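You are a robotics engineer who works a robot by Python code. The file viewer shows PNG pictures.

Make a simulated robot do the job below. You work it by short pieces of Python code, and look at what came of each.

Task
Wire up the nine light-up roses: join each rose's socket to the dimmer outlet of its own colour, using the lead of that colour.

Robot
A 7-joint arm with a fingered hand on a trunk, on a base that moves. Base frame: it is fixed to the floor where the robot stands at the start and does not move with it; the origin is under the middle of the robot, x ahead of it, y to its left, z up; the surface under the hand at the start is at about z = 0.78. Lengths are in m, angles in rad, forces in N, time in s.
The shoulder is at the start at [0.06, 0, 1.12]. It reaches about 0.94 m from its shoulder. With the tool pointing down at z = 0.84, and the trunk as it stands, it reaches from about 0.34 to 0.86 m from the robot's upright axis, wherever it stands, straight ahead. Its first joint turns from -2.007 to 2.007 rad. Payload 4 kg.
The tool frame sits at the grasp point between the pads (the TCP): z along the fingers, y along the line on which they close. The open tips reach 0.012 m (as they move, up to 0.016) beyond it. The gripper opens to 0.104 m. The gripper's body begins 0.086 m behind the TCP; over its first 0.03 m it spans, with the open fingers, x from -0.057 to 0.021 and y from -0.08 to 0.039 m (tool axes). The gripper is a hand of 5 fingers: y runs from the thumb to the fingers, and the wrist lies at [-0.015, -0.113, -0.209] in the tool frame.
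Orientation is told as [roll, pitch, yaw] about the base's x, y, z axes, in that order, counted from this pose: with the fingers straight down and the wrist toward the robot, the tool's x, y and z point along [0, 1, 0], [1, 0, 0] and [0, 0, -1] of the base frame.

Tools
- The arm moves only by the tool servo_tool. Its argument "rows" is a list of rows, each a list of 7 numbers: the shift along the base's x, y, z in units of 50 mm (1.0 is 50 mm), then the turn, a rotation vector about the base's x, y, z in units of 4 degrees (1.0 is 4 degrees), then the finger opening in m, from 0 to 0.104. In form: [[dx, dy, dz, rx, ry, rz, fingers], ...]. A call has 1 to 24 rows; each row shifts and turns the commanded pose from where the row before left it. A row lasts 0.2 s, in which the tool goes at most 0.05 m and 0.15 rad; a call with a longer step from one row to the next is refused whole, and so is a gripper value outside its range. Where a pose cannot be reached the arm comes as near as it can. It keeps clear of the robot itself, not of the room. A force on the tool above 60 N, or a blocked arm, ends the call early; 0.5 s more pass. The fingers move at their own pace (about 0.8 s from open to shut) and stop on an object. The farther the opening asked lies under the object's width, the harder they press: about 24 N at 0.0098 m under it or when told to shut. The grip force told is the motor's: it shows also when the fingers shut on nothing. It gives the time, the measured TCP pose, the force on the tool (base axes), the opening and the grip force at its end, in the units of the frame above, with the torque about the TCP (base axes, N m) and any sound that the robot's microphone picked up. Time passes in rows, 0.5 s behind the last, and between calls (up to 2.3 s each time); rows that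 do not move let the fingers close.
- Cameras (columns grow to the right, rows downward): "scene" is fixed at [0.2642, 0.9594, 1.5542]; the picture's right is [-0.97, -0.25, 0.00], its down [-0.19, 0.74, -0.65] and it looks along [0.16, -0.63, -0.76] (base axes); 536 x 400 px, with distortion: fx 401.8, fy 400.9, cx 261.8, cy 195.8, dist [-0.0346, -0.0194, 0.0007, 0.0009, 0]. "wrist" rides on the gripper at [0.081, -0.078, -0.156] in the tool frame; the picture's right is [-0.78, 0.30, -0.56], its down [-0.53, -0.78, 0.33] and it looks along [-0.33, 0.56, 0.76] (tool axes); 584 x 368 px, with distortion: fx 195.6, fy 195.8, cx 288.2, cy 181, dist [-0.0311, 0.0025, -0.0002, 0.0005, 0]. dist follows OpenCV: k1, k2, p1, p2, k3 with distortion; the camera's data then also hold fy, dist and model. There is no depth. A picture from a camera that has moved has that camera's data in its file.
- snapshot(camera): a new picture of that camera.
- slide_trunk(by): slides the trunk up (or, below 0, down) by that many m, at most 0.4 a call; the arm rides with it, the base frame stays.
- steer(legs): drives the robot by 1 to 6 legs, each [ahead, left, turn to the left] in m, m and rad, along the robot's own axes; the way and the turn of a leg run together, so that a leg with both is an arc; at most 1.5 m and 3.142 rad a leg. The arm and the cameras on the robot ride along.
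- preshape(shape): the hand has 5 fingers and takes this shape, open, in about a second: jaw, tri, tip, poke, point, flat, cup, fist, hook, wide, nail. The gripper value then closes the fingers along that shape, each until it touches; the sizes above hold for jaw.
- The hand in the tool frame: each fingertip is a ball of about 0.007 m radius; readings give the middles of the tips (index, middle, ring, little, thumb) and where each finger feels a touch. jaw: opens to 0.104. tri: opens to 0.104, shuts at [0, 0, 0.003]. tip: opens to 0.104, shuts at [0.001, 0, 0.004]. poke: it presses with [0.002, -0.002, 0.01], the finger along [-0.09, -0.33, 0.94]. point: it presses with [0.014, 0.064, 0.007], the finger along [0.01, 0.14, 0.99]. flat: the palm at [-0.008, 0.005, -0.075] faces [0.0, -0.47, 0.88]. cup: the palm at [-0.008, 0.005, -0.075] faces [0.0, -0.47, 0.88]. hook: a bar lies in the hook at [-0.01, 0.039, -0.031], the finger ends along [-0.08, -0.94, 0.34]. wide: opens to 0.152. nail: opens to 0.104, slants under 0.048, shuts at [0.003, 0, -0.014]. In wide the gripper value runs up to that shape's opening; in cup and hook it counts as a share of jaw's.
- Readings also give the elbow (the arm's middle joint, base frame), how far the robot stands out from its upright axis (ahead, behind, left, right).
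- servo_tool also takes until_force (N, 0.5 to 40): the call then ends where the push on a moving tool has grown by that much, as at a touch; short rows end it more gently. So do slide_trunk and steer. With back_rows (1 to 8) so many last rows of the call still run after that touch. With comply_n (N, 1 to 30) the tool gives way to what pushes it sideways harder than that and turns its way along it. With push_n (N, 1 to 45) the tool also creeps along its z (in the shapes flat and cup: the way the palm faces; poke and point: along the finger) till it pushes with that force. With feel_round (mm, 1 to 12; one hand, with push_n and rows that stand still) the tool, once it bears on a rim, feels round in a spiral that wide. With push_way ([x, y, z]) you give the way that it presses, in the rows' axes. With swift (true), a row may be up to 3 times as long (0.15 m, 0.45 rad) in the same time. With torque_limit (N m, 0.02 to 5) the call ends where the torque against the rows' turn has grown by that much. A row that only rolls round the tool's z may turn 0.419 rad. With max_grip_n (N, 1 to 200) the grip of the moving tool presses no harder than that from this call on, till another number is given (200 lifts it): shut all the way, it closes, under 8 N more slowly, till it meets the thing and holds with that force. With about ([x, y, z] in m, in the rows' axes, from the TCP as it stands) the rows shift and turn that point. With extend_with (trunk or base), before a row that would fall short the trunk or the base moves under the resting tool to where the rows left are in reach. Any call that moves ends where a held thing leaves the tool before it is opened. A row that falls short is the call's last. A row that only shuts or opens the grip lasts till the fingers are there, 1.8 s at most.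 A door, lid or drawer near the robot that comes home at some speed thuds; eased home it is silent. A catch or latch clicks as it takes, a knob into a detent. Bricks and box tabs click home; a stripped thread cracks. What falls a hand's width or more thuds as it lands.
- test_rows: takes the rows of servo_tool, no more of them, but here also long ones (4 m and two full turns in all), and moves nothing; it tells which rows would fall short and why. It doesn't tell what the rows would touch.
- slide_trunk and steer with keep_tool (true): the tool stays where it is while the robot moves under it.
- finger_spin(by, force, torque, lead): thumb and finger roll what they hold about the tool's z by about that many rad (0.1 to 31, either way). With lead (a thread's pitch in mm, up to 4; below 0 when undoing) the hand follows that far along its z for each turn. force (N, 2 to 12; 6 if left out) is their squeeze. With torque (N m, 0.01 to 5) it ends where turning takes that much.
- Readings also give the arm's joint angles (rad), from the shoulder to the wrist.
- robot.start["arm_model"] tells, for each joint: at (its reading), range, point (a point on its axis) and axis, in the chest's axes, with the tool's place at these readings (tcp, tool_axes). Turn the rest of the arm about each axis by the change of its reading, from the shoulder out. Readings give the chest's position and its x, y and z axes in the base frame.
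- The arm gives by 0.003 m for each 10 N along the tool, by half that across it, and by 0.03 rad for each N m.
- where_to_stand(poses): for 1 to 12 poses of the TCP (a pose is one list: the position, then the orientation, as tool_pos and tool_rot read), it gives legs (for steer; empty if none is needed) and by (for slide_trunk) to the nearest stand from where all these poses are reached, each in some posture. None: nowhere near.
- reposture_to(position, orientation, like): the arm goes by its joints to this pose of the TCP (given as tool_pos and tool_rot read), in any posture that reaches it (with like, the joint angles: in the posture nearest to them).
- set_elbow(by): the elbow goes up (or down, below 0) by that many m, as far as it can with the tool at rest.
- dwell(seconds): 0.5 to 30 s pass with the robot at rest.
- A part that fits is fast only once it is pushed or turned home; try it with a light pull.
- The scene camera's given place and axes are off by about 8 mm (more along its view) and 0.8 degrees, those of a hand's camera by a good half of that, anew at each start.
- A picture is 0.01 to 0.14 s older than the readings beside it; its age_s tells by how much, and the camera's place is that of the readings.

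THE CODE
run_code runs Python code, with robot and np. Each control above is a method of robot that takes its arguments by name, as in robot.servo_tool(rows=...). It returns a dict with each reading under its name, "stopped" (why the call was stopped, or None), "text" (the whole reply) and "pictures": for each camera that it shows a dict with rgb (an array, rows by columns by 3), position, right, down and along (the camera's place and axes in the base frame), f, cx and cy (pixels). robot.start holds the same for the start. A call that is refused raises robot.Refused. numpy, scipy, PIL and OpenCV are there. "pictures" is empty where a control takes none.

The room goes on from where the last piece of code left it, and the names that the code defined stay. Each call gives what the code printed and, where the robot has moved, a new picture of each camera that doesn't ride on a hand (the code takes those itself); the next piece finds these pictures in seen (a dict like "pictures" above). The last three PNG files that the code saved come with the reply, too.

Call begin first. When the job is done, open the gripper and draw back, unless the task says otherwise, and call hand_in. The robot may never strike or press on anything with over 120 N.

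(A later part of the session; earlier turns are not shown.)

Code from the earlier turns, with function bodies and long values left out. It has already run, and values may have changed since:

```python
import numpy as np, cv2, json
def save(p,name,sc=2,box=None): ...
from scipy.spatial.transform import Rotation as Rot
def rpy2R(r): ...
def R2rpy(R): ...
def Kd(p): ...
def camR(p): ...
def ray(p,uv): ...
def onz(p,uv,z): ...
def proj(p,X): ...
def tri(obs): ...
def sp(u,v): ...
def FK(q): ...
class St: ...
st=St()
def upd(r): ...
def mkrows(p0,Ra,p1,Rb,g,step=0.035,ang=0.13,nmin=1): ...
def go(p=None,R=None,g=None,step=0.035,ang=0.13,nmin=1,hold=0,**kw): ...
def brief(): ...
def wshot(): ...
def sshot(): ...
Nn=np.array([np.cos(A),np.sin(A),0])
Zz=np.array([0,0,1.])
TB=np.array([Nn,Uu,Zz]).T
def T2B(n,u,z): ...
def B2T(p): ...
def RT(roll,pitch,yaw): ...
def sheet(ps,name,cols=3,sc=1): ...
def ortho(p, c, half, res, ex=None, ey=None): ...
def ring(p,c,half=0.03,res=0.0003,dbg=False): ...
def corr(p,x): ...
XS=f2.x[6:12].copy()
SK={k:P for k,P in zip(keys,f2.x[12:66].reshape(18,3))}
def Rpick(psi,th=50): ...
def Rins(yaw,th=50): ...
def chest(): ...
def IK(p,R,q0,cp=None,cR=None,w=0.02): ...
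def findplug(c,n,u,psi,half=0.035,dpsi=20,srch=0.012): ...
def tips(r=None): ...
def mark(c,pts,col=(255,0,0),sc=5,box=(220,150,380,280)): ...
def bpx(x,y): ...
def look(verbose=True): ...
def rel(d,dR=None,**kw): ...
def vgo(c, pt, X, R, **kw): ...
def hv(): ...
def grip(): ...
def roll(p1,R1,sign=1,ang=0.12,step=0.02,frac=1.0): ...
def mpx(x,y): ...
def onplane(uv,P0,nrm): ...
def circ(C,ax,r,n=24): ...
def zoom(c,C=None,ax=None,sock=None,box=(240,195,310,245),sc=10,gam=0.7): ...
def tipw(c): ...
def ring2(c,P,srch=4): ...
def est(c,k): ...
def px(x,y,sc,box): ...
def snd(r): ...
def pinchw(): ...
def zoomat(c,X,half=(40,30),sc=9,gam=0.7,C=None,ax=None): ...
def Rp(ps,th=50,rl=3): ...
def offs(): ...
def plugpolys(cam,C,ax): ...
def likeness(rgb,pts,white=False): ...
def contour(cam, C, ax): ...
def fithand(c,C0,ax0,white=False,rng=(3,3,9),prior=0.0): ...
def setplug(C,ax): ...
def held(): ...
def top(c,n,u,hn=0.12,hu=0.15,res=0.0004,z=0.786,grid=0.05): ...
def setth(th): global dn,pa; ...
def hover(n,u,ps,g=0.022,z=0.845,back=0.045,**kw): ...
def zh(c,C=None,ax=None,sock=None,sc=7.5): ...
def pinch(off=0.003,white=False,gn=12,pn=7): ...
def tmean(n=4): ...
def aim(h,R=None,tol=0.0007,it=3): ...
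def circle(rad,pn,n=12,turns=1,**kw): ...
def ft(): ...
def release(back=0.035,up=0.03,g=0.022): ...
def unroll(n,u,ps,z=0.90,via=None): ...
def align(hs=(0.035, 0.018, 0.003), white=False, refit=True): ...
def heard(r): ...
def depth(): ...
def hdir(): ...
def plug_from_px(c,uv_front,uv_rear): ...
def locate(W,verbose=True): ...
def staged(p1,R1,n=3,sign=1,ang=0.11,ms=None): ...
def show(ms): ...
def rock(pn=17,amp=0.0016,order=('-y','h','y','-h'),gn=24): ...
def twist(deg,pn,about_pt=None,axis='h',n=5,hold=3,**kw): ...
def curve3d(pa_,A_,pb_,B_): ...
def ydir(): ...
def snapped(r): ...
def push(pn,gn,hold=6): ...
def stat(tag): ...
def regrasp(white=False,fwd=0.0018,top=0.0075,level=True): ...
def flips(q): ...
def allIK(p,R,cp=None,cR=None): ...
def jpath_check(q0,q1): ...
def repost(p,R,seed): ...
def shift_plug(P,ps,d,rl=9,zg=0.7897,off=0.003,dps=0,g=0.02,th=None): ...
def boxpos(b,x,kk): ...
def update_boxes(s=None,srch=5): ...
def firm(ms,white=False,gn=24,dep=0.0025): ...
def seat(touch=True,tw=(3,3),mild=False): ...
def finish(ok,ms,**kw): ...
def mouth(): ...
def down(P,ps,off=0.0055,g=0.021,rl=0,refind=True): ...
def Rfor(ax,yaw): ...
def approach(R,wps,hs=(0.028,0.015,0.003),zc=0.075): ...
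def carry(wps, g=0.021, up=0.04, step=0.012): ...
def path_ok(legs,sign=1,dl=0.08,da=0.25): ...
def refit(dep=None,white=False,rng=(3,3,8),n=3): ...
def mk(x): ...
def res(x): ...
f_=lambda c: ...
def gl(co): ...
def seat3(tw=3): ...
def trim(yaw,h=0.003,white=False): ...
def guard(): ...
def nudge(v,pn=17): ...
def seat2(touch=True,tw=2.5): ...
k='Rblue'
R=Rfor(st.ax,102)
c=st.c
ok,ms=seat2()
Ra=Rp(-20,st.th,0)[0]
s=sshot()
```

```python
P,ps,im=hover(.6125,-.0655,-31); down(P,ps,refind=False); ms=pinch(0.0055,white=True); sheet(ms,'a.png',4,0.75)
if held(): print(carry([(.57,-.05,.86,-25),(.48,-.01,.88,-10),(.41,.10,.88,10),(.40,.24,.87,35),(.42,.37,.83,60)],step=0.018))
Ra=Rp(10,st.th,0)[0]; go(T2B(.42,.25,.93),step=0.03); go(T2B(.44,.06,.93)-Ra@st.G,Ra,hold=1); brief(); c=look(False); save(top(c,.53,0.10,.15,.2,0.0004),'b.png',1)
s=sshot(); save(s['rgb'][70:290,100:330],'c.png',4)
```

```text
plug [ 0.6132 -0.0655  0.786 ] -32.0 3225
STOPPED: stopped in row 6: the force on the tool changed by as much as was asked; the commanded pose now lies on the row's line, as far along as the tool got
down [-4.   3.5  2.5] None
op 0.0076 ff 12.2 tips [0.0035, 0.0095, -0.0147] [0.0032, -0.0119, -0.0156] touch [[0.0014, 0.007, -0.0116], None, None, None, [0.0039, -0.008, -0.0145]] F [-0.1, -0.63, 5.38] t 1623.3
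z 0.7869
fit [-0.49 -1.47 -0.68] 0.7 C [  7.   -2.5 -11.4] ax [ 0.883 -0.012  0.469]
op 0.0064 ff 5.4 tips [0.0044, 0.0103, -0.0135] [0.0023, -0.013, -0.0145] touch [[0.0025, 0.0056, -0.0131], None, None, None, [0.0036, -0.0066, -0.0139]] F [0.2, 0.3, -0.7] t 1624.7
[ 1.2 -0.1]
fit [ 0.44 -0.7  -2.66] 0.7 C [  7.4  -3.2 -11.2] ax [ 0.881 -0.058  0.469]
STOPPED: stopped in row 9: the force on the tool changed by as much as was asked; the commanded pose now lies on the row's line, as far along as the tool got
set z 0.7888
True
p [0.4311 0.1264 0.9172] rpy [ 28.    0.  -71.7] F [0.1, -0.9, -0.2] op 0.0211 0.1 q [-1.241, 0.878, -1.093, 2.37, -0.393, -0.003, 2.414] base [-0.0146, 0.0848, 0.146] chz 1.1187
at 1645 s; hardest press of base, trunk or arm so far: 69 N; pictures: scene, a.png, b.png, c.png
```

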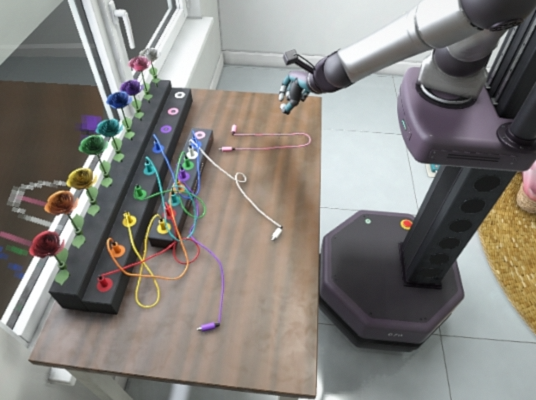

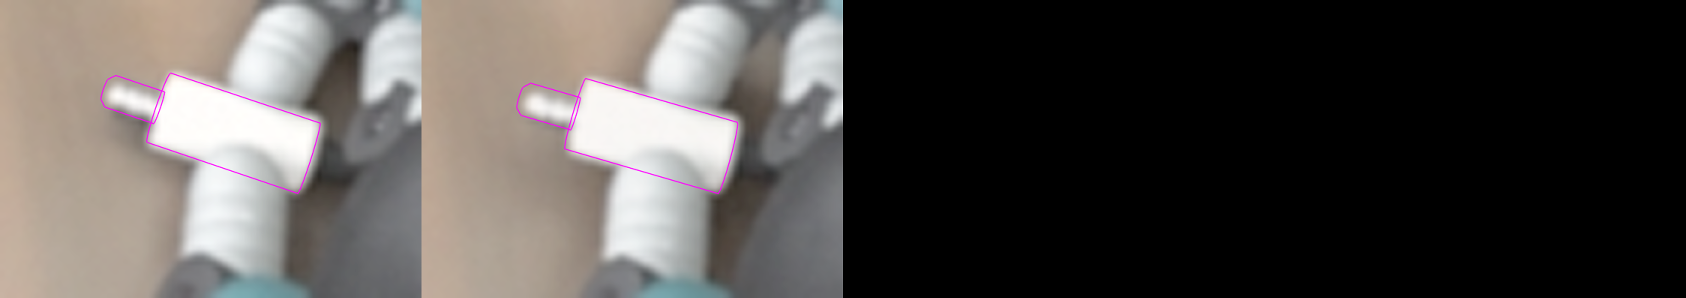

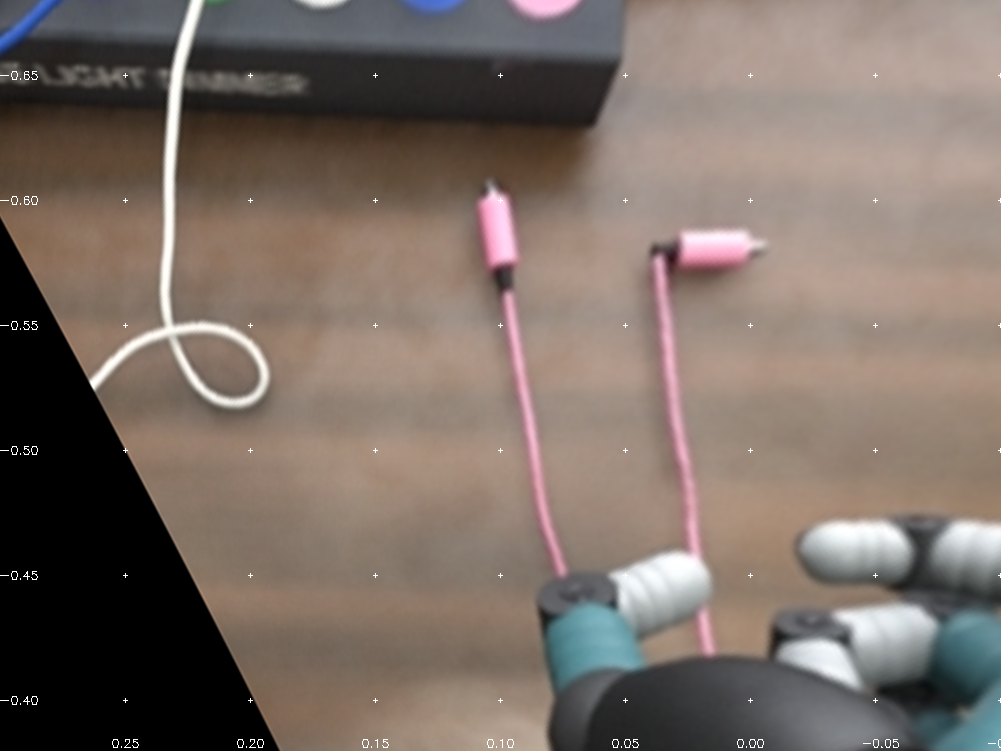

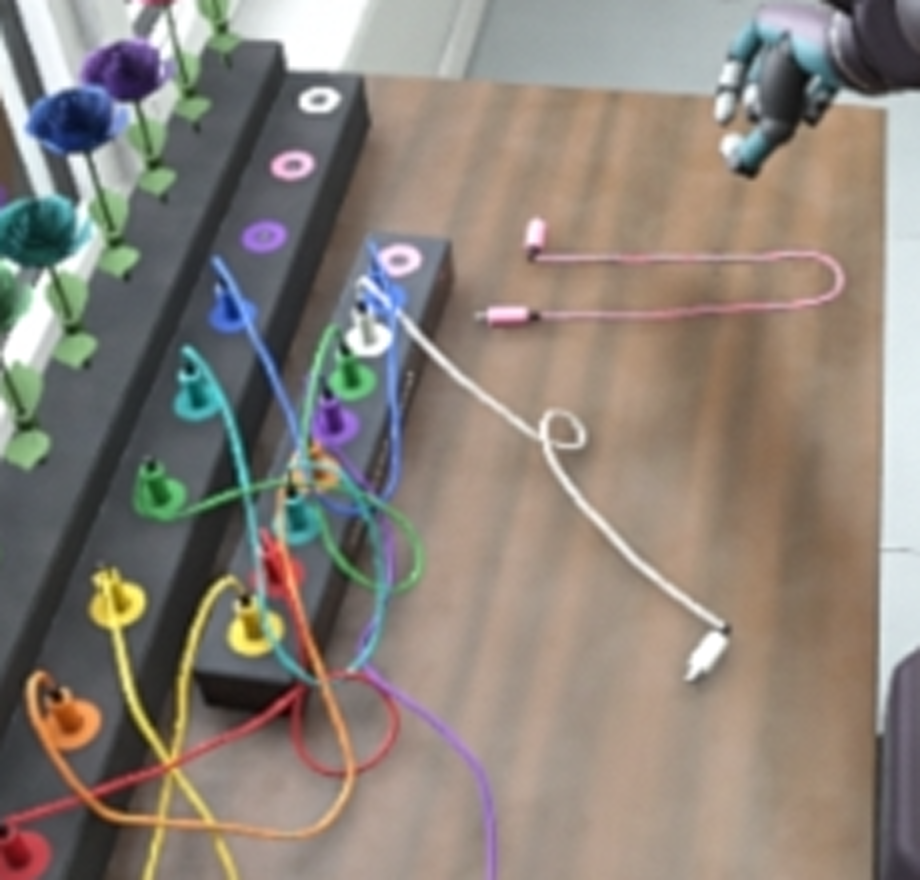

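```python
k='Dpink'
P,ps,im=hover(.587,.101,8); down(P,ps); ms=pinch(0.0055); firm(ms); sheet(ms,'c.png',4,0.75)
R=Rfor(st.ax,122)
ok=held() and path_ok([(T2B(.56,.08,.85),st.R),(T2B(.57,.05,.91),R),(T2B(.65,.05,.90),R),(SK[k]-R@st.tip-[0,0,.015],R)],1)
if ok:
    go(T2B(.56,.08,.85),step=0.02); print(staged(T2B(.57,.05,.91),R,sign=1)); brief(); m=refit(n=1); R=Rfor(st.ax,122)
    ok=approach(R,[(.65,.05,.895)],zc=0.048); c=st.c; save(zh(c,st.C,st.ax,k,sc=10),'a.png',1); save(m,'b.png',1); print(offs(),st.r['opening'])
```

```text
plug [0.5872 0.1007 0.786 ] 10.0 3040
refind [-0.8 -0.5  0. ] 0.0 2838
STOPPED: stopped in row 7: the force on the tool changed by as much as was asked; the commanded pose now lies on the row's line, as far along as the tool got
down [-6.4 -0.4  2.9] [None, None, None, None, [-0.0019, -0.0216, -0.007]]
op 0.0078 ff 12.3 tips [0.0038, 0.0092, -0.0152] [0.003, -0.0123, -0.0166] touch [[0.002, 0.0065, -0.0125], None, None, None, [0.0033, -0.0082, -0.014]] F [-0.14, -0.19, 5.44] t 1656.7
z 0.7872
fit [ 0.28 -0.28  0.4 ] 0.59 C [  7.5  -1.3 -10.7] ax [0.883 0.007 0.469]
op 0.0068 ff 5.3 tips [0.0028, 0.0093, -0.0129] [0.0035, -0.0129, -0.0152] touch [[0.0032, 0.004, -0.0121], None, None, None, [0.0023, -0.0081, -0.0132]] F [0.3, 0.4, 0.4] t 1658.5
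[0.5 2.3]
fit [ 0.25 -1.29 -1.3 ] 0.55 C [  7.8  -2.6 -10.6] ax [ 0.883 -0.016  0.469]
op 0.0057 ff 10.8 tips [0.0038, 0.0092, -0.0129] [0.0028, -0.0116, -0.0146] touch [[0.004, 0.0052, -0.0122], None, None, None, [0.004, -0.0068, -0.0109]] F [0.19, -0.09, -0.17] t 1659.8
fit [ 0.34  0.81 -1.16] 0.54 C [ 7.5 -1.8 -9.3] ax [ 0.882 -0.036  0.469]
[0.5 2.7]
[1, 13, 15, 17] every row is in reach
0.0056 10.0 [1.2 1.9] | 0.0056 10.9 [1.7 2.6] | 0.0057 10.7 [2.8 3.3] | 
True
p [0.5565 0.1312 0.911 ] rpy [-64.5  -2.2 130.2] F [-1.0, -1.5, 0.2] op 0.0057 10.7 q [0.635, 1.0, 0.175, 1.609, 1.122, 1.29, 2.463] base [-0.0146, 0.0848, 0.146] chz 1.1182
fit [-0.04 -0.23  2.82] 0.76 C [ 6.8 -2.4 -8.2] ax [0.883 0.013 0.469]
offs [2.6 3.4] dep 0.0038
F(nuz) [-0.1 -0.1  0.1] T [ 0.01 -0.01  0.  ]
p [0.6487 0.1903 0.8866] rpy [-64.5   0.5 130.2] F [0.1, 0.1, -0.2] op 0.0056 11.0 q [0.471, 1.162, 0.215, 1.302, 1.154, 1.194, 2.604] base [-0.0146, 0.0848, 0.146] chz 1.1183
est [-0.5  1.3 42.5] filt [-0.5  1.3 42.5] rings 2 ax [2.  1.6]
est [ 0.6  1.5 28.1] filt [ 0.2  0.8 28.1] rings 2 ax [1.9 1.6]
est [ 1.1  0.7 15. ] filt [ 0.5  0.  15. ] rings 1 ax [1.9 1.6]
est [-0.5  0.7  2.3] filt [-0.6  0.5  2.6] rings 1 ax [1.9 1.7]
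F(nuz) [0.1 0.1 0.7] T [0.   0.01 0.02] cam [ 0.5575 -0.0656  0.8412]
[3.8 3.1] 0.0056
at 1677 s; hardest press of base, trunk or arm so far: 69 N; pictures: scene, c.png, a.png, b.png
```

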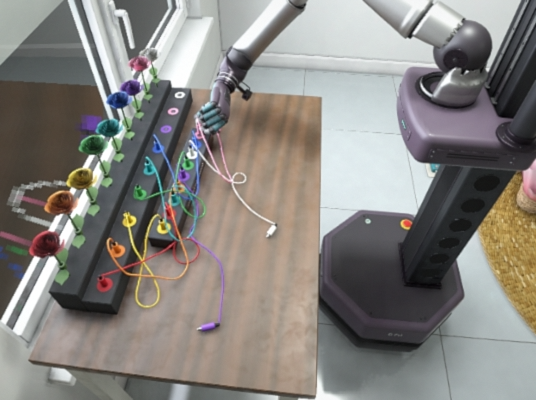

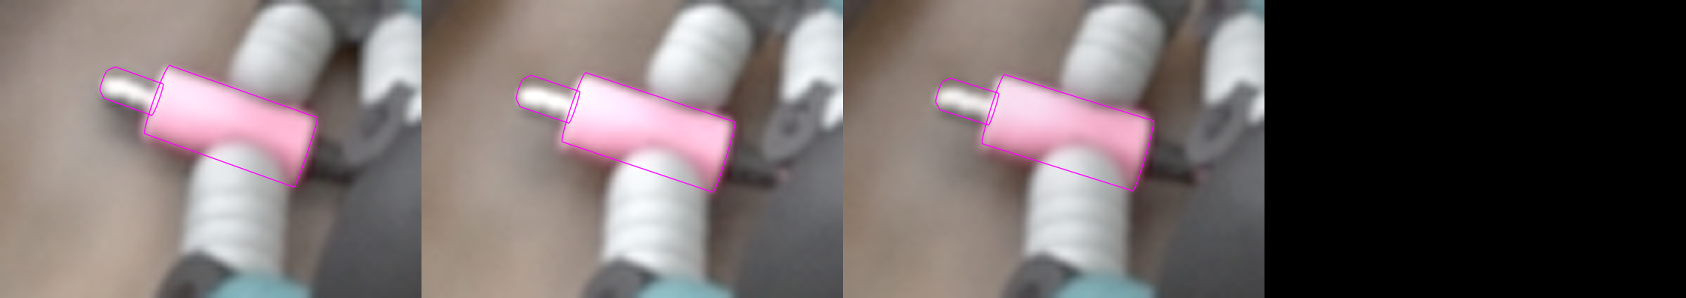

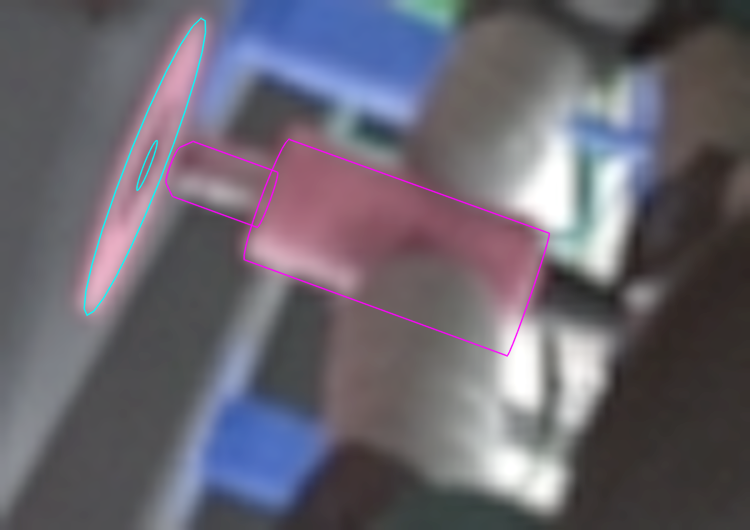

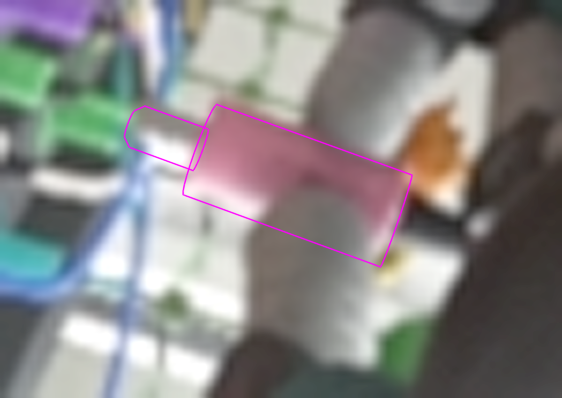

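```python
rel(-0.0008*ydir(),step=0.002); ok,ms=seat2(); finish(ok,ms,up=0.03,back=0.045)
```

```text
STOPPED: stopped in row 9: the force on the tool changed by as much as was asked; the commanded pose now lies on the row's line, as far along as the tool got
touch d -1.8 Fh -0.5 Fy 0.6 Fz -0.1 [2.  4.5] eh 0.1 0.0052 11.3 []
4 -5.9 F(nuz) [-0.5  0.9  1.9] T [-0.05 -0.01 -0.02] 0.0051 9.9 []
8 -8.2 F(nuz) [ 0.3 -0.3  5.4] T [-0.07  0.04  0.  ] 0.0046 22.4 []
13 -13.3 F(nuz) [ 0.1 -0.5  9.1] T [-0.05  0.05 -0.01] 0.0048 21.7 ['heard: snap']
16 -13.8 F(nuz) [ 0.8 -1.4 14.9] T [-0.08  0.1   0.03] 0.0048 23.9 []
end d -13.8 Fh 0.1 Fy -1.6 Fz 14.9 [3. 6.] eh -0.2 0.0048 23.9 []
SNAP
rel F(nuz) [ 0.5 -0.1  0.7] T [0.03 0.02 0.01] None
F(nuz) [0.1 1.1 0.2] T [ 0.01 -0.01  0.02]
at 1694 s; hardest press of base, trunk or arm so far: 69 N; pictures: scene, a.png
```

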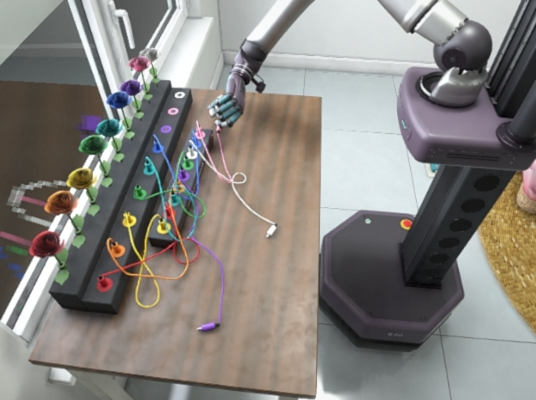

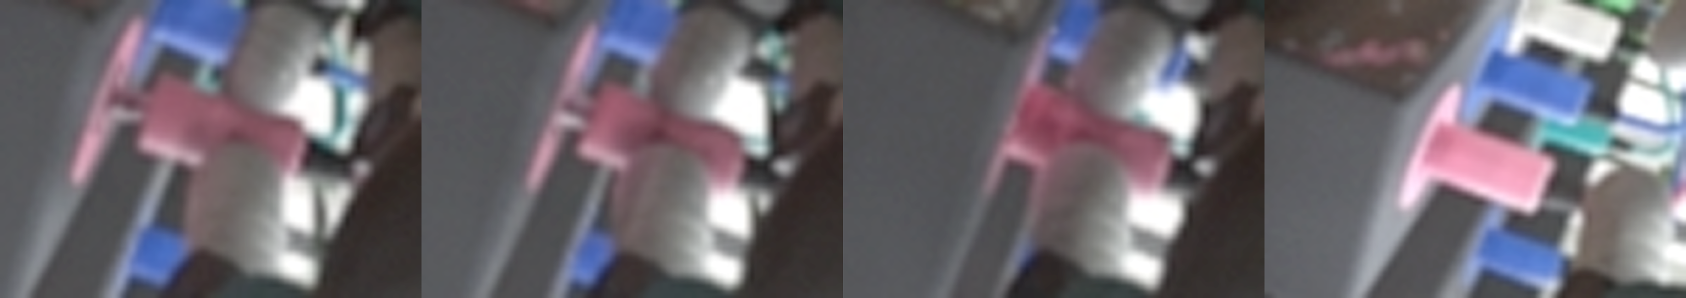

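```python
k='Rpurple'
rel(TB@np.array([-0.005,-0.03,0.01]),step=0.01); go(T2B(.60,.02,1.0),step=0.025); s=sshot(); save(s['rgb'][80:350,100:330],'c.png',3.5); save(top(corr(s,XS),.55,.5,.12,.2,0.0006),'a.png',1)
Ra=Rp(15,st.th,0)[0]
if path_ok([(T2B(.52,.10,1.03),st.R),(T2B(.48,.25,1.0),Ra),(T2B(.48,.56,.90),Ra),(T2B(.54,.595,.78),Ra)],-1):
    unroll(.48,.25,15,z=1.0,via=(.52,.10,1.03)); go(T2B(.48,.56,.89),Ra,hold=1); brief()
    c=look(False); save(top(c,.56,.57,.10,.14,0.0004),'b.png',1)
```

```text
[2, 14, 19, 21] every row is in reach
p [0.397  0.6185 0.8933] rpy [ 28.   -0.1 -66.6] F [0.0, -0.1, 0.2] op 0.0221 0.0 q [-1.044, 1.162, 0.106, 0.972, -0.869, 1.389, 2.911] base [-0.0146, 0.0849, 0.146] chz 1.119
at 1707 s; hardest press of base, trunk or arm so far: 69 N; pictures: scene, c.png, a.png, b.png
```

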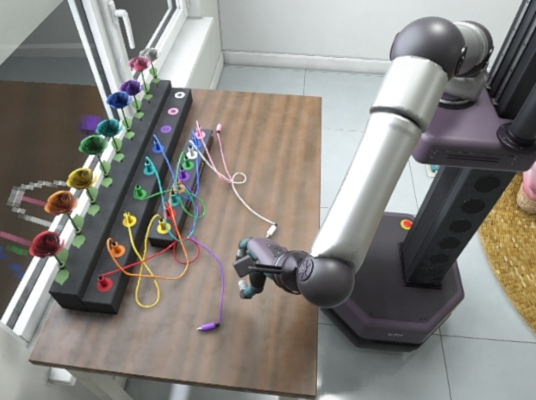

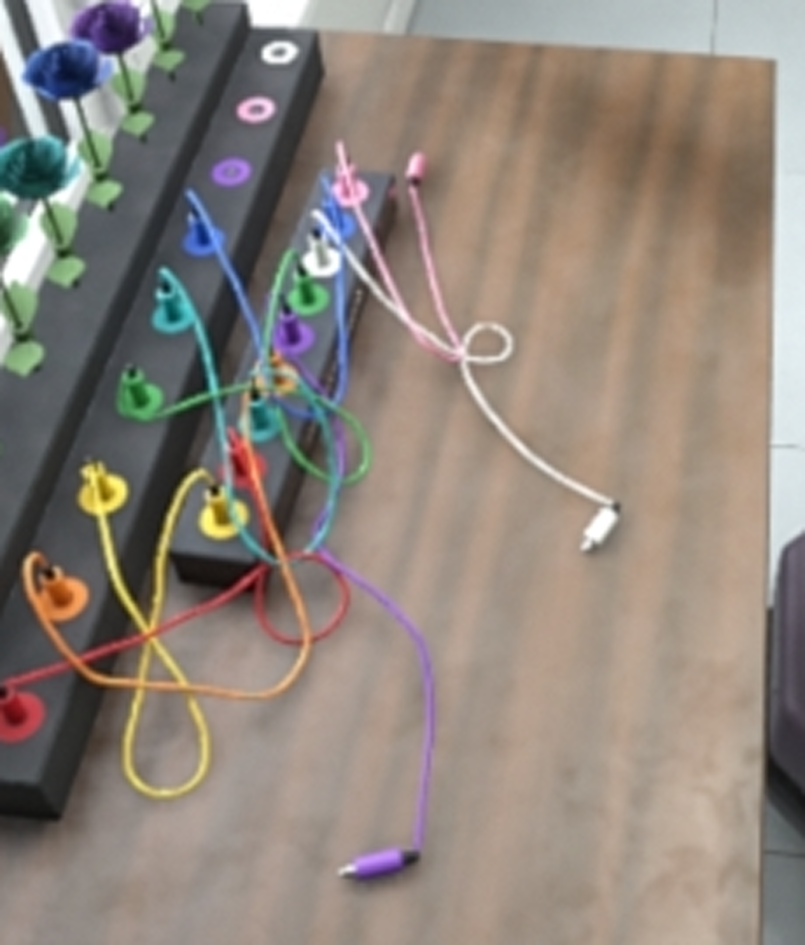

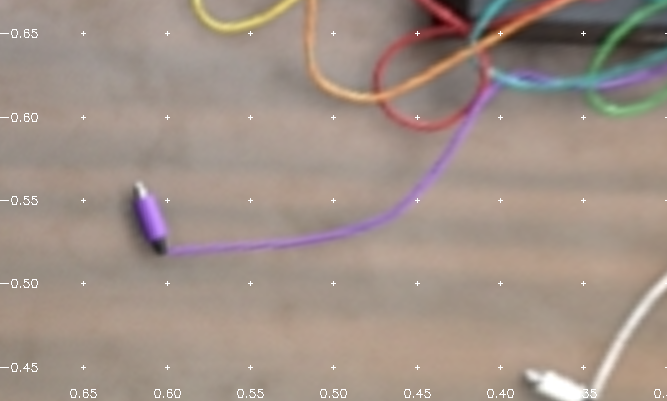

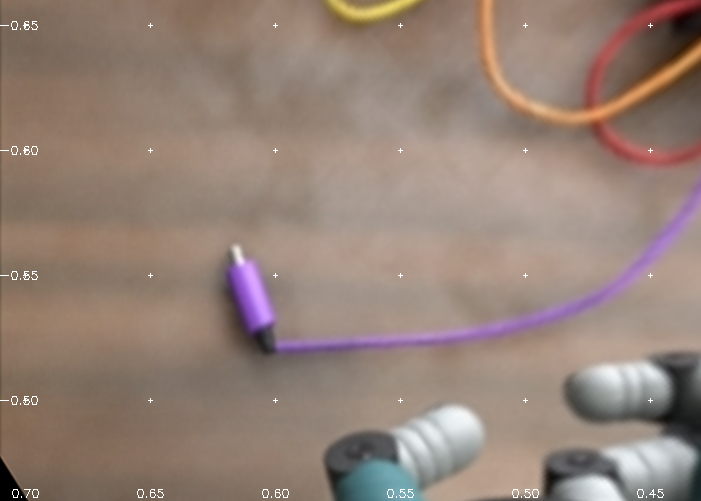

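```python
Ra=Rp(20,st.th,0)[0]
assert path_ok([(T2B(.50,.595,.84),Ra),(T2B(.545,.612,.765),Ra)])
P,ps,im=hover(.5415,.6095,20); down(P,ps); ms=pinch(0.0055); firm(ms); sheet(ms,'a.png',4,0.75); brief()
R=Rfor(st.ax,102); Ra=Rp(10,st.th,0)[0]
ok=held() and path_ok([(T2B(.42,.50,.86),Ra),(T2B(.42,.33,1.0),Ra),(T2B(.55,.20,1.08),R),(T2B(.72,.11,1.02),R),(SK[k]-R@st.tip-[0,0,.015],R)],1)
if ok:
    go(T2B(.42,.50,.86),Ra,step=0.02); go(T2B(.42,.33,1.0),Ra,step=0.02); brief(); print(staged(T2B(.55,.20,1.08),R,sign=1)); go(T2B(.68,.13,1.03),step=0.015,hold=1); brief(); print(offs()); c=look(False)
    s=sshot(); save(s['rgb'][50:280,100:300],'b.png',4); save(c['rgb'],'c.png',2)
```

```text
[1, 3] would fall short: row 3 (row 3: joint 4 at its end (1 is at the shoulder); short by 0.012 m and 0.0 rad; the last pose is in reach with the trunk moved by -0.05 m; with extend_with the robot looks for a place from which the rows are in reach)
Traceback (most recent call last):
  File "code187", line 2, in <module>
    assert path_ok([(T2B(.50,.595,.84),Ra),(T2B(.545,.612,.765),Ra)])
           ~~~~~~~^^^^^^^^^^^^^^^^^^^^^^^^^^^^^^^^^^^^^^^^^^^^^^^^^^^
AssertionError
at 1707 s; hardest press of base, trunk or arm so far: 69 N; pictures: scene
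```

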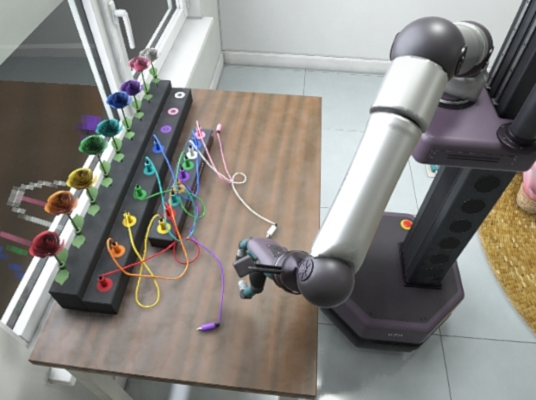

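```python
go(T2B(.46,.48,.92),step=0.03); r=upd(robot.steer(legs=[[0,0.10,0]])); brief()
Ra=Rp(20,st.th,0)[0]
assert path_ok([(T2B(.50,.595,.84),Ra),(T2B(.545,.612,.765),Ra)])
P,ps,im=hover(.5415,.6095,20); down(P,ps); ms=pinch(0.0055); firm(ms); sheet(ms,'a.png',4,0.75); brief()
R=Rfor(st.ax,102); Ra=Rp(10,st.th,0)[0]
if held():
    go(T2B(.42,.50,.87),Ra,step=0.02); r=upd(robot.steer(legs=[[0,-0.14,0]])); brief()
    ok=held() and path_ok([(T2B(.44,.30,1.0),Ra),(T2B(.55,.20,1.08),R),(T2B(.72,.11,1.02),R),(SK[k]-R@st.tip-[0,0,.015],R)],1)
    if ok:
        go(T2B(.44,.30,1.0),Ra,step=0.02); brief(); print(staged(T2B(.55,.20,1.08),R,sign=1)); go(T2B(.68,.13,1.03),step=0.015,hold=1); brief(); print(offs()); c=look(False)
        s=sshot(); save(s['rgb'][50:280,100:300],'b.png',4); save(c['rgb'],'c.png',2)
```

```text
p [0.3739 0.6404 0.9193] rpy [ 28.1   0.  -66.5] F [-0.3, -0.6, 0.0] op 0.0221 0.1 q [-1.016, 0.927, 0.077, 1.368, -0.878, 1.251, 3.011] base [-0.0267, 0.1828, 0.144] chz 1.1185
[2, 4] every row is in reach
plug [0.5402 0.6102 0.786 ] 20.0 3073
refind [ 1.2 -0.7  0. ] 2.0 2828
STOPPED: stopped in row 5: the force on the tool changed by as much as was asked; the commanded pose now lies on the row's line, as far along as the tool got
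down [-6.  -2.   3.1] [[-0.0027, 0.0211, -0.0081], None, None, None, None]
op 0.0066 ff 12.3 tips [0.0041, 0.0085, -0.0141] [0.0027, -0.0129, -0.0162] touch [[0.0043, 0.0059, -0.0117], None, None, None, [0.0043, -0.0085, -0.0121]] F [-0.21, -0.62, 5.63] t 1719.9
z 0.7873
fit [ 0.17 -0.48 -4.54] 0.71 C [  7.4  -1.5 -10.7] ax [ 0.88  -0.079  0.468]
op 0.0063 ff 5.3 tips [0.0038, 0.0097, -0.0128] [0.0038, -0.013, -0.0149] touch [[0.0043, 0.0041, -0.013], None, None, None, [0.0032, -0.0074, -0.0144]] F [0.1, 0.0, 0.6] t 1721.3
[-0.4  0.7]
fit [ 0.54 -1.09  2.48] 0.71 C [  7.8  -2.6 -10.5] ax [ 0.882 -0.036  0.469]
op 0.0064 ff 10.4 tips [0.0055, 0.0094, -0.0141] [0.0038, -0.013, -0.0149] touch [[0.0057, 0.0036, -0.012], None, None, None, [0.0046, -0.0075, -0.0122]] F [0.09, 0.15, -0.11] t 1722.5
fit [ 0.1   1.12 -2.44] 0.75 C [ 7.4 -1.5 -9.4] ax [ 0.88  -0.078  0.468]
[1.8 2. ]
p [0.4468 0.6791 0.7858] rpy [ 27.9   0.  -62. ] F [0.09, 0.15, -0.11] op 0.0064 10.4 q [-0.955, 1.319, 0.037, 1.009, -0.949, 1.119, 2.93] base [-0.0267, 0.183, 0.144] chz 1.1203
p [0.3647 0.4087 0.8715] rpy [ 28.    0.1 -71.7] F [-0.2, -0.2, 1.2] op 0.0049 10.8 q [-1.342, 0.925, -0.387, 1.677, -0.545, 0.934, 3.025] base [-0.0052, 0.0428, 0.147] chz 1.1201
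[2, 15, 18, 21] every row is in reach
p [0.3939 0.3592 1.0006] rpy [ 27.8   0.  -71.6] F [-0.3, 0.4, 0.1] op 0.0049 10.7 q [-1.513, 0.656, -0.737, 1.803, -0.433, 0.981, 2.697] base [-0.0051, 0.0425, 0.147] chz 1.1205
0.0053 10.5 [1.9 1.6] | 0.005 11.1 [2.2 1.2] | 0.0049 11.1 [1.8 1.9] | 
True
p [0.6542 0.2265 1.029 ] rpy [-64.2  -4.3 110. ] F [-0.8, 0.3, -0.3] op 0.0049 11.1 q [-0.216, 0.782, -0.487, 1.674, 1.93, 1.248, 2.763] base [-0.0051, 0.0425, 0.147] chz 1.1195
[2.1 3. ]
at 1741 s; hardest press of base, trunk or arm so far: 69 N; pictures: scene, a.png, b.png, c.png
```

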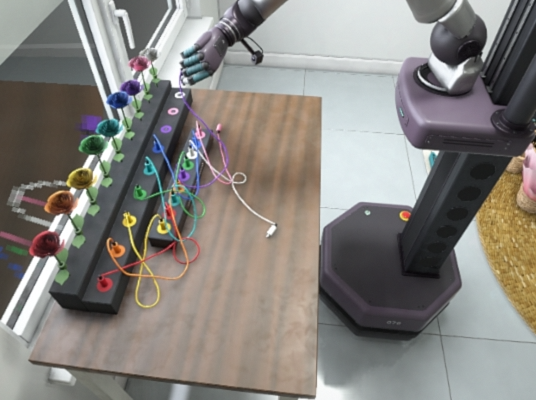

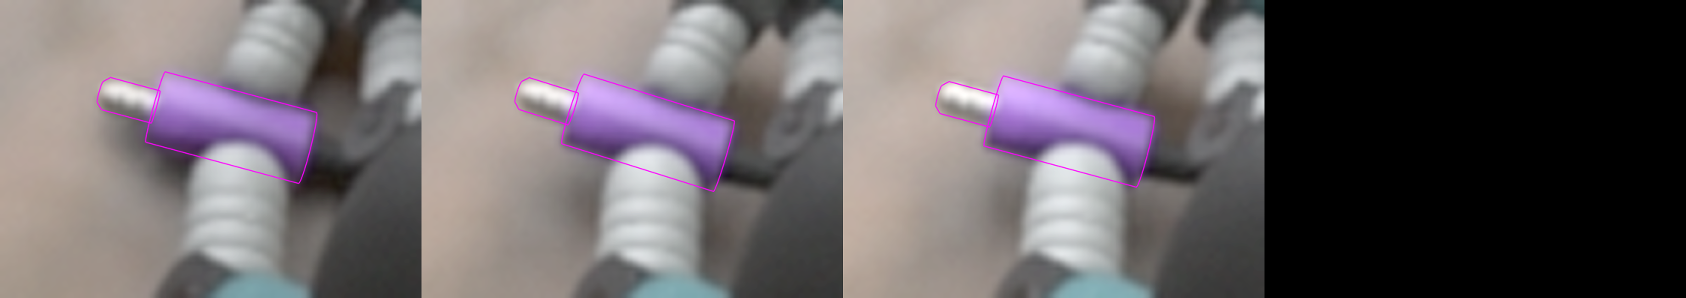

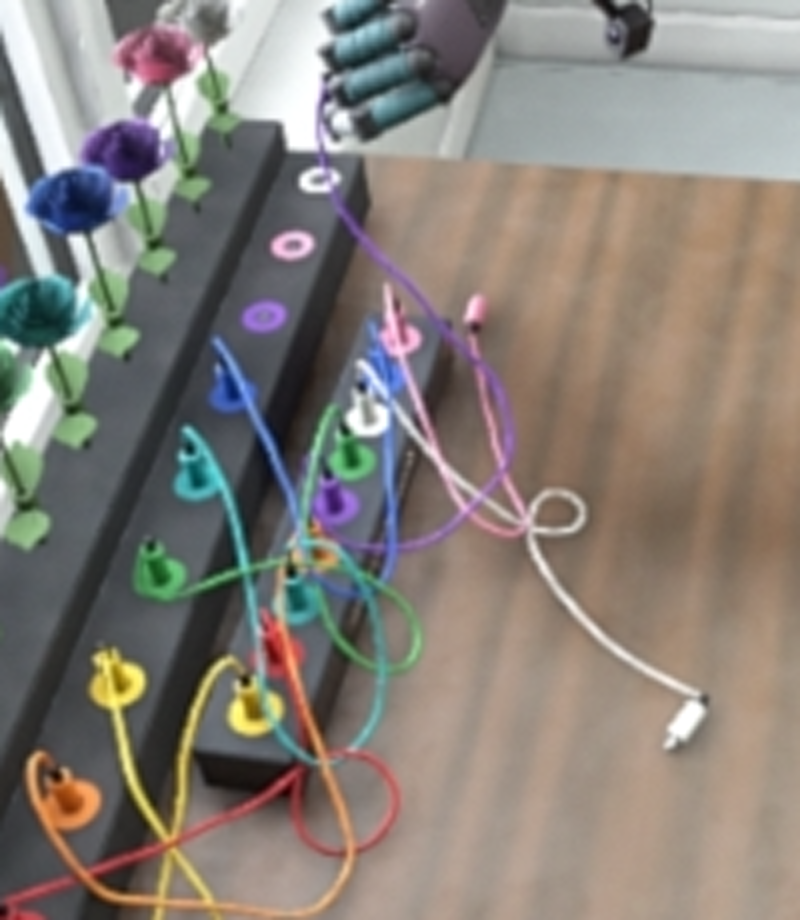

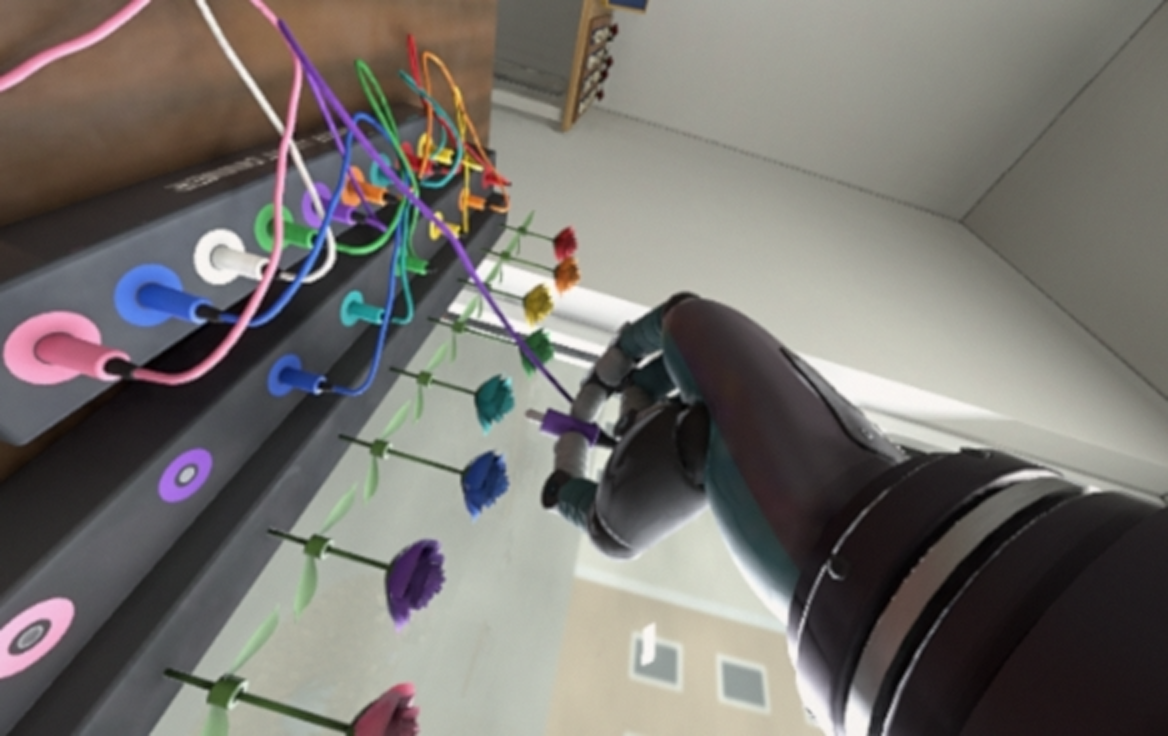

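```python
go(SK[k]+[0,0,.11]-R@st.tip-0.01*Nn,R,step=0.014); m=refit(n=1); R=Rfor(st.ax,103)
ok=approach(R,[]); c=st.c; save(zh(c,st.C,st.ax,k,sc=10),'a.png',1); save(c['rgb'],'b.png',1.5); print(offs(),st.r['opening'])
```

```text
fit [-0.46 -1.58  5.03] 0.67 C [ 6.4 -3.4 -8.9] ax [0.883 0.009 0.469]
offs [2.5 2.6] dep 0.0034
F(nuz) [-0.   0.2 -0.4] T [ 0.02  0.02 -0.02]
p [0.7444 0.1975 0.8963] rpy [-64.6   0.4 111.3] F [0.4, 0.4, 0.0] op 0.0048 10.3 q [-0.077, 1.22, -0.45, 1.229, 1.983, 1.239, 2.717] base [-0.0051, 0.0425, 0.147] chz 1.1209
est [-2.3 -0.9 43.7] filt [-2.3 -0.9 43.7] rings 2 ax [2.3 0.6]
est [ 1.1 -0.1 28.4] filt [ 0.7 -0.3 28.3] rings 2 ax [2.3 0.6]
est [-0.4  0.5 15.1] filt [-0.3  0.5 15. ] rings 2 ax [2.4 0.6]
est [0.9 0.6 3. ] filt [0.3 0.1 3. ] rings 2 ax [2.4 0.7]
F(nuz) [-0.3  0.  -0.3] T [-0.   -0.02 -0.01] cam [ 0.609  -0.026   0.8513]
[1.5 2.9] 0.0048
at 1749 s; hardest press of base, trunk or arm so far: 69 N; pictures: scene, a.png, b.png
```

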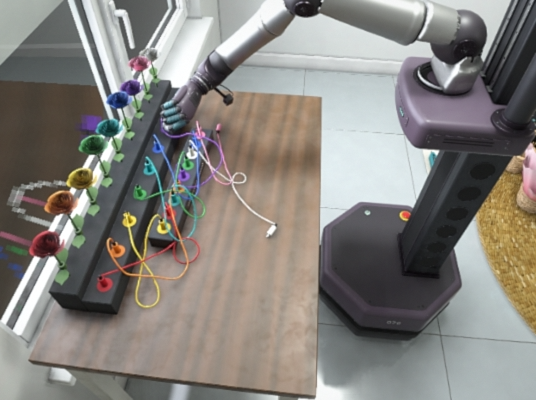

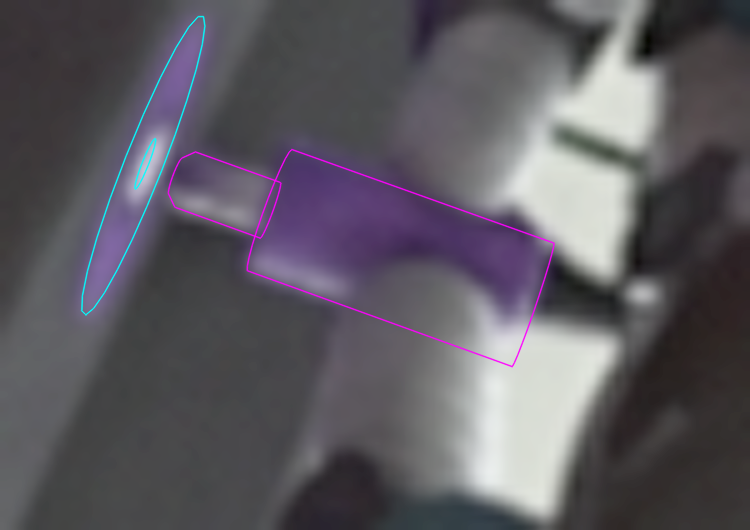

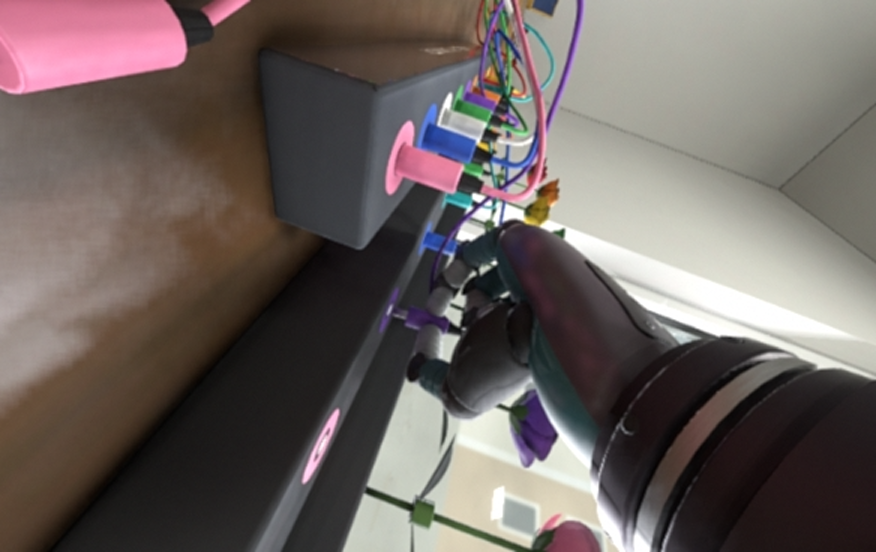

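```python
ok,ms=seat2(); finish(ok,ms,up=0.05,back=0.02)
```

```text
STOPPED: stopped in row 8: the force on the tool changed by as much as was asked; the commanded pose now lies on the row's line, as far along as the tool got
touch d -3.0 Fh 0.5 Fy 0.1 Fz -0.5 [1.7 2.5] eh -3.3 0.0039 11.2 []
4 -2.9 F(nuz) [-0.3  0.2  2.4] T [-0.04  0.03  0.03] 0.0029 21.9 []
8 -5.1 F(nuz) [-0.5 -0.7  6.8] T [-0.01  0.06  0.02] 0.0029 22.1 []
13 -7.7 F(nuz) [-0.7  0.3 11.5] T [-0.05  0.12 -0.02] 0.0026 21.9 []
17 -9.6 F(nuz) [-0.5  0.1 15.5] T [-0.07  0.17  0.02] 0.0026 24.4 []
nudge d -10.0 Fh -0.6 Fy 0.8 Fz 15.9 [4.3 2.8] eh -1.7 0.0025 24.0 []
twist 2.5 -9.8 F(nuz) [ 1.1  0.3 18. ] T [-0.08  0.17 -0.01] 0.0025 [] camz 0.831
end d -9.8 Fh -1.1 Fy 0.0 Fz 18.0 [5.1 2.9] eh -2.5 0.0025 24.5 []
no snap
at 1762 s; hardest press of base, trunk or arm so far: 69 N; pictures: scene, a.png
```

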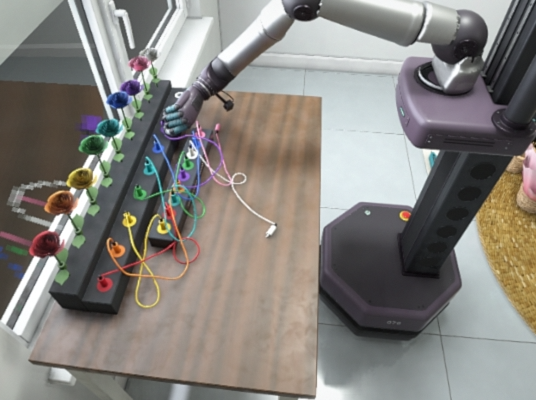

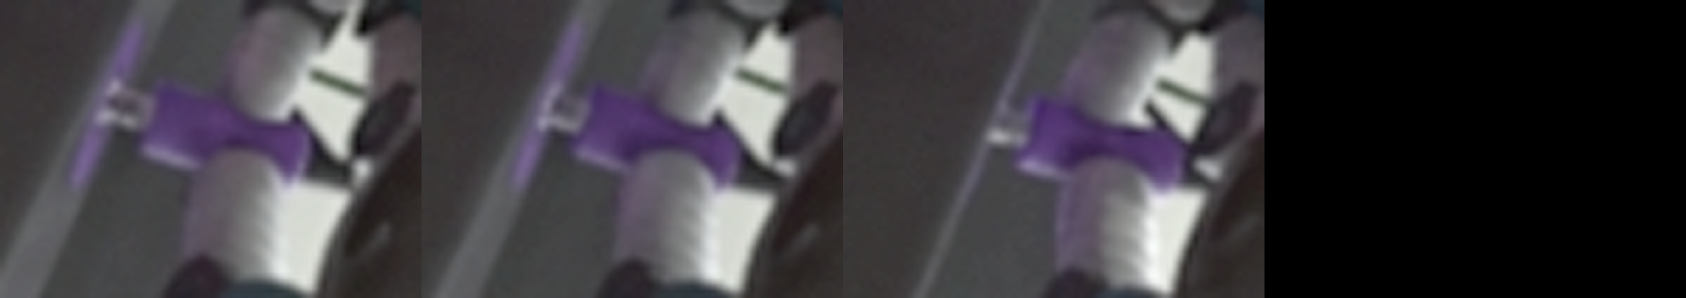

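```python
ms=[]; ok=nudge(-0.0018*ydir(),13); ms.append(zh(wshot()))
if not ok and held(): ok=nudge(-0.0012*ydir()+0.0005*hdir(),15); ms.append(zh(wshot()))
if ok: push(16,24)
finish(ok,ms,up=0.05,back=0.02)
```

```text
nudge d -10.3 Fh -0.6 Fy 2.0 Fz 12.4 [4.  2.8] eh -2.6 0.002 24.3 []
nudge d -10.4 Fh -1.5 Fy 3.0 Fz 14.0 [4.3 3. ] eh -1.8 0.002 23.8 []
no snap
at 1765 s; hardest press of base, trunk or arm so far: 69 N; pictures: scene, a.png
```

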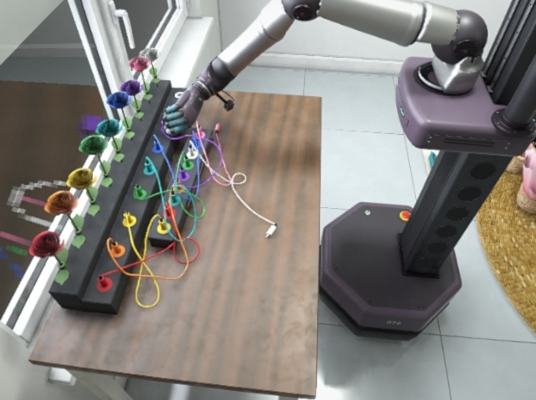

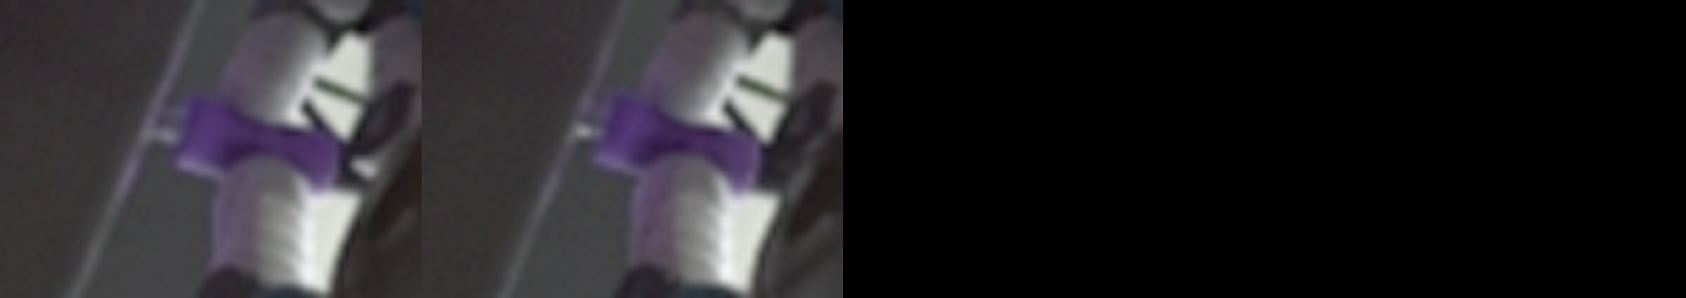

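```python
rel(0.0015*ydir()-0.0008*hdir(),nmin=6,push_n=2,push_way=[0,0,-1],max_grip_n=8); stat('eased'); go(g=0.021,nmin=2,hold=1); c=look(False)
m0=zh(c,st.C,st.ax,k)
Rv=Rot.from_rotvec(np.cross(hdir(),-Zz)*np.radians(-14)).as_matrix()@st.R
X=st.p+st.R@st.G+0.012*hdir()+[0,0,0.007]; go(X-Rv@st.G,Rv,step=0.004,ang=0.06,hold=1); c2=look(False); print(c2['nring'],B2T(c2['position']))
sheet([m0,zh(c2,None,None,k)],'a.png',2,1.4)
bb=np.mean([sshot()['rgb'].astype(float) for i in range(4)],0).astype(np.uint8); save(bb,'b.png',12,(140,100,205,155))
```

```text
eased d -9.1 Fh -0.1 Fy 0.3 Fz 3.3 [2.4 2.9] eh -1.2 0.0035 8.1 []
1 [ 0.6001 -0.0305  0.8784]
at 1770 s; hardest press of base, trunk or arm so far: 69 N; pictures: scene, a.png, b.png
```

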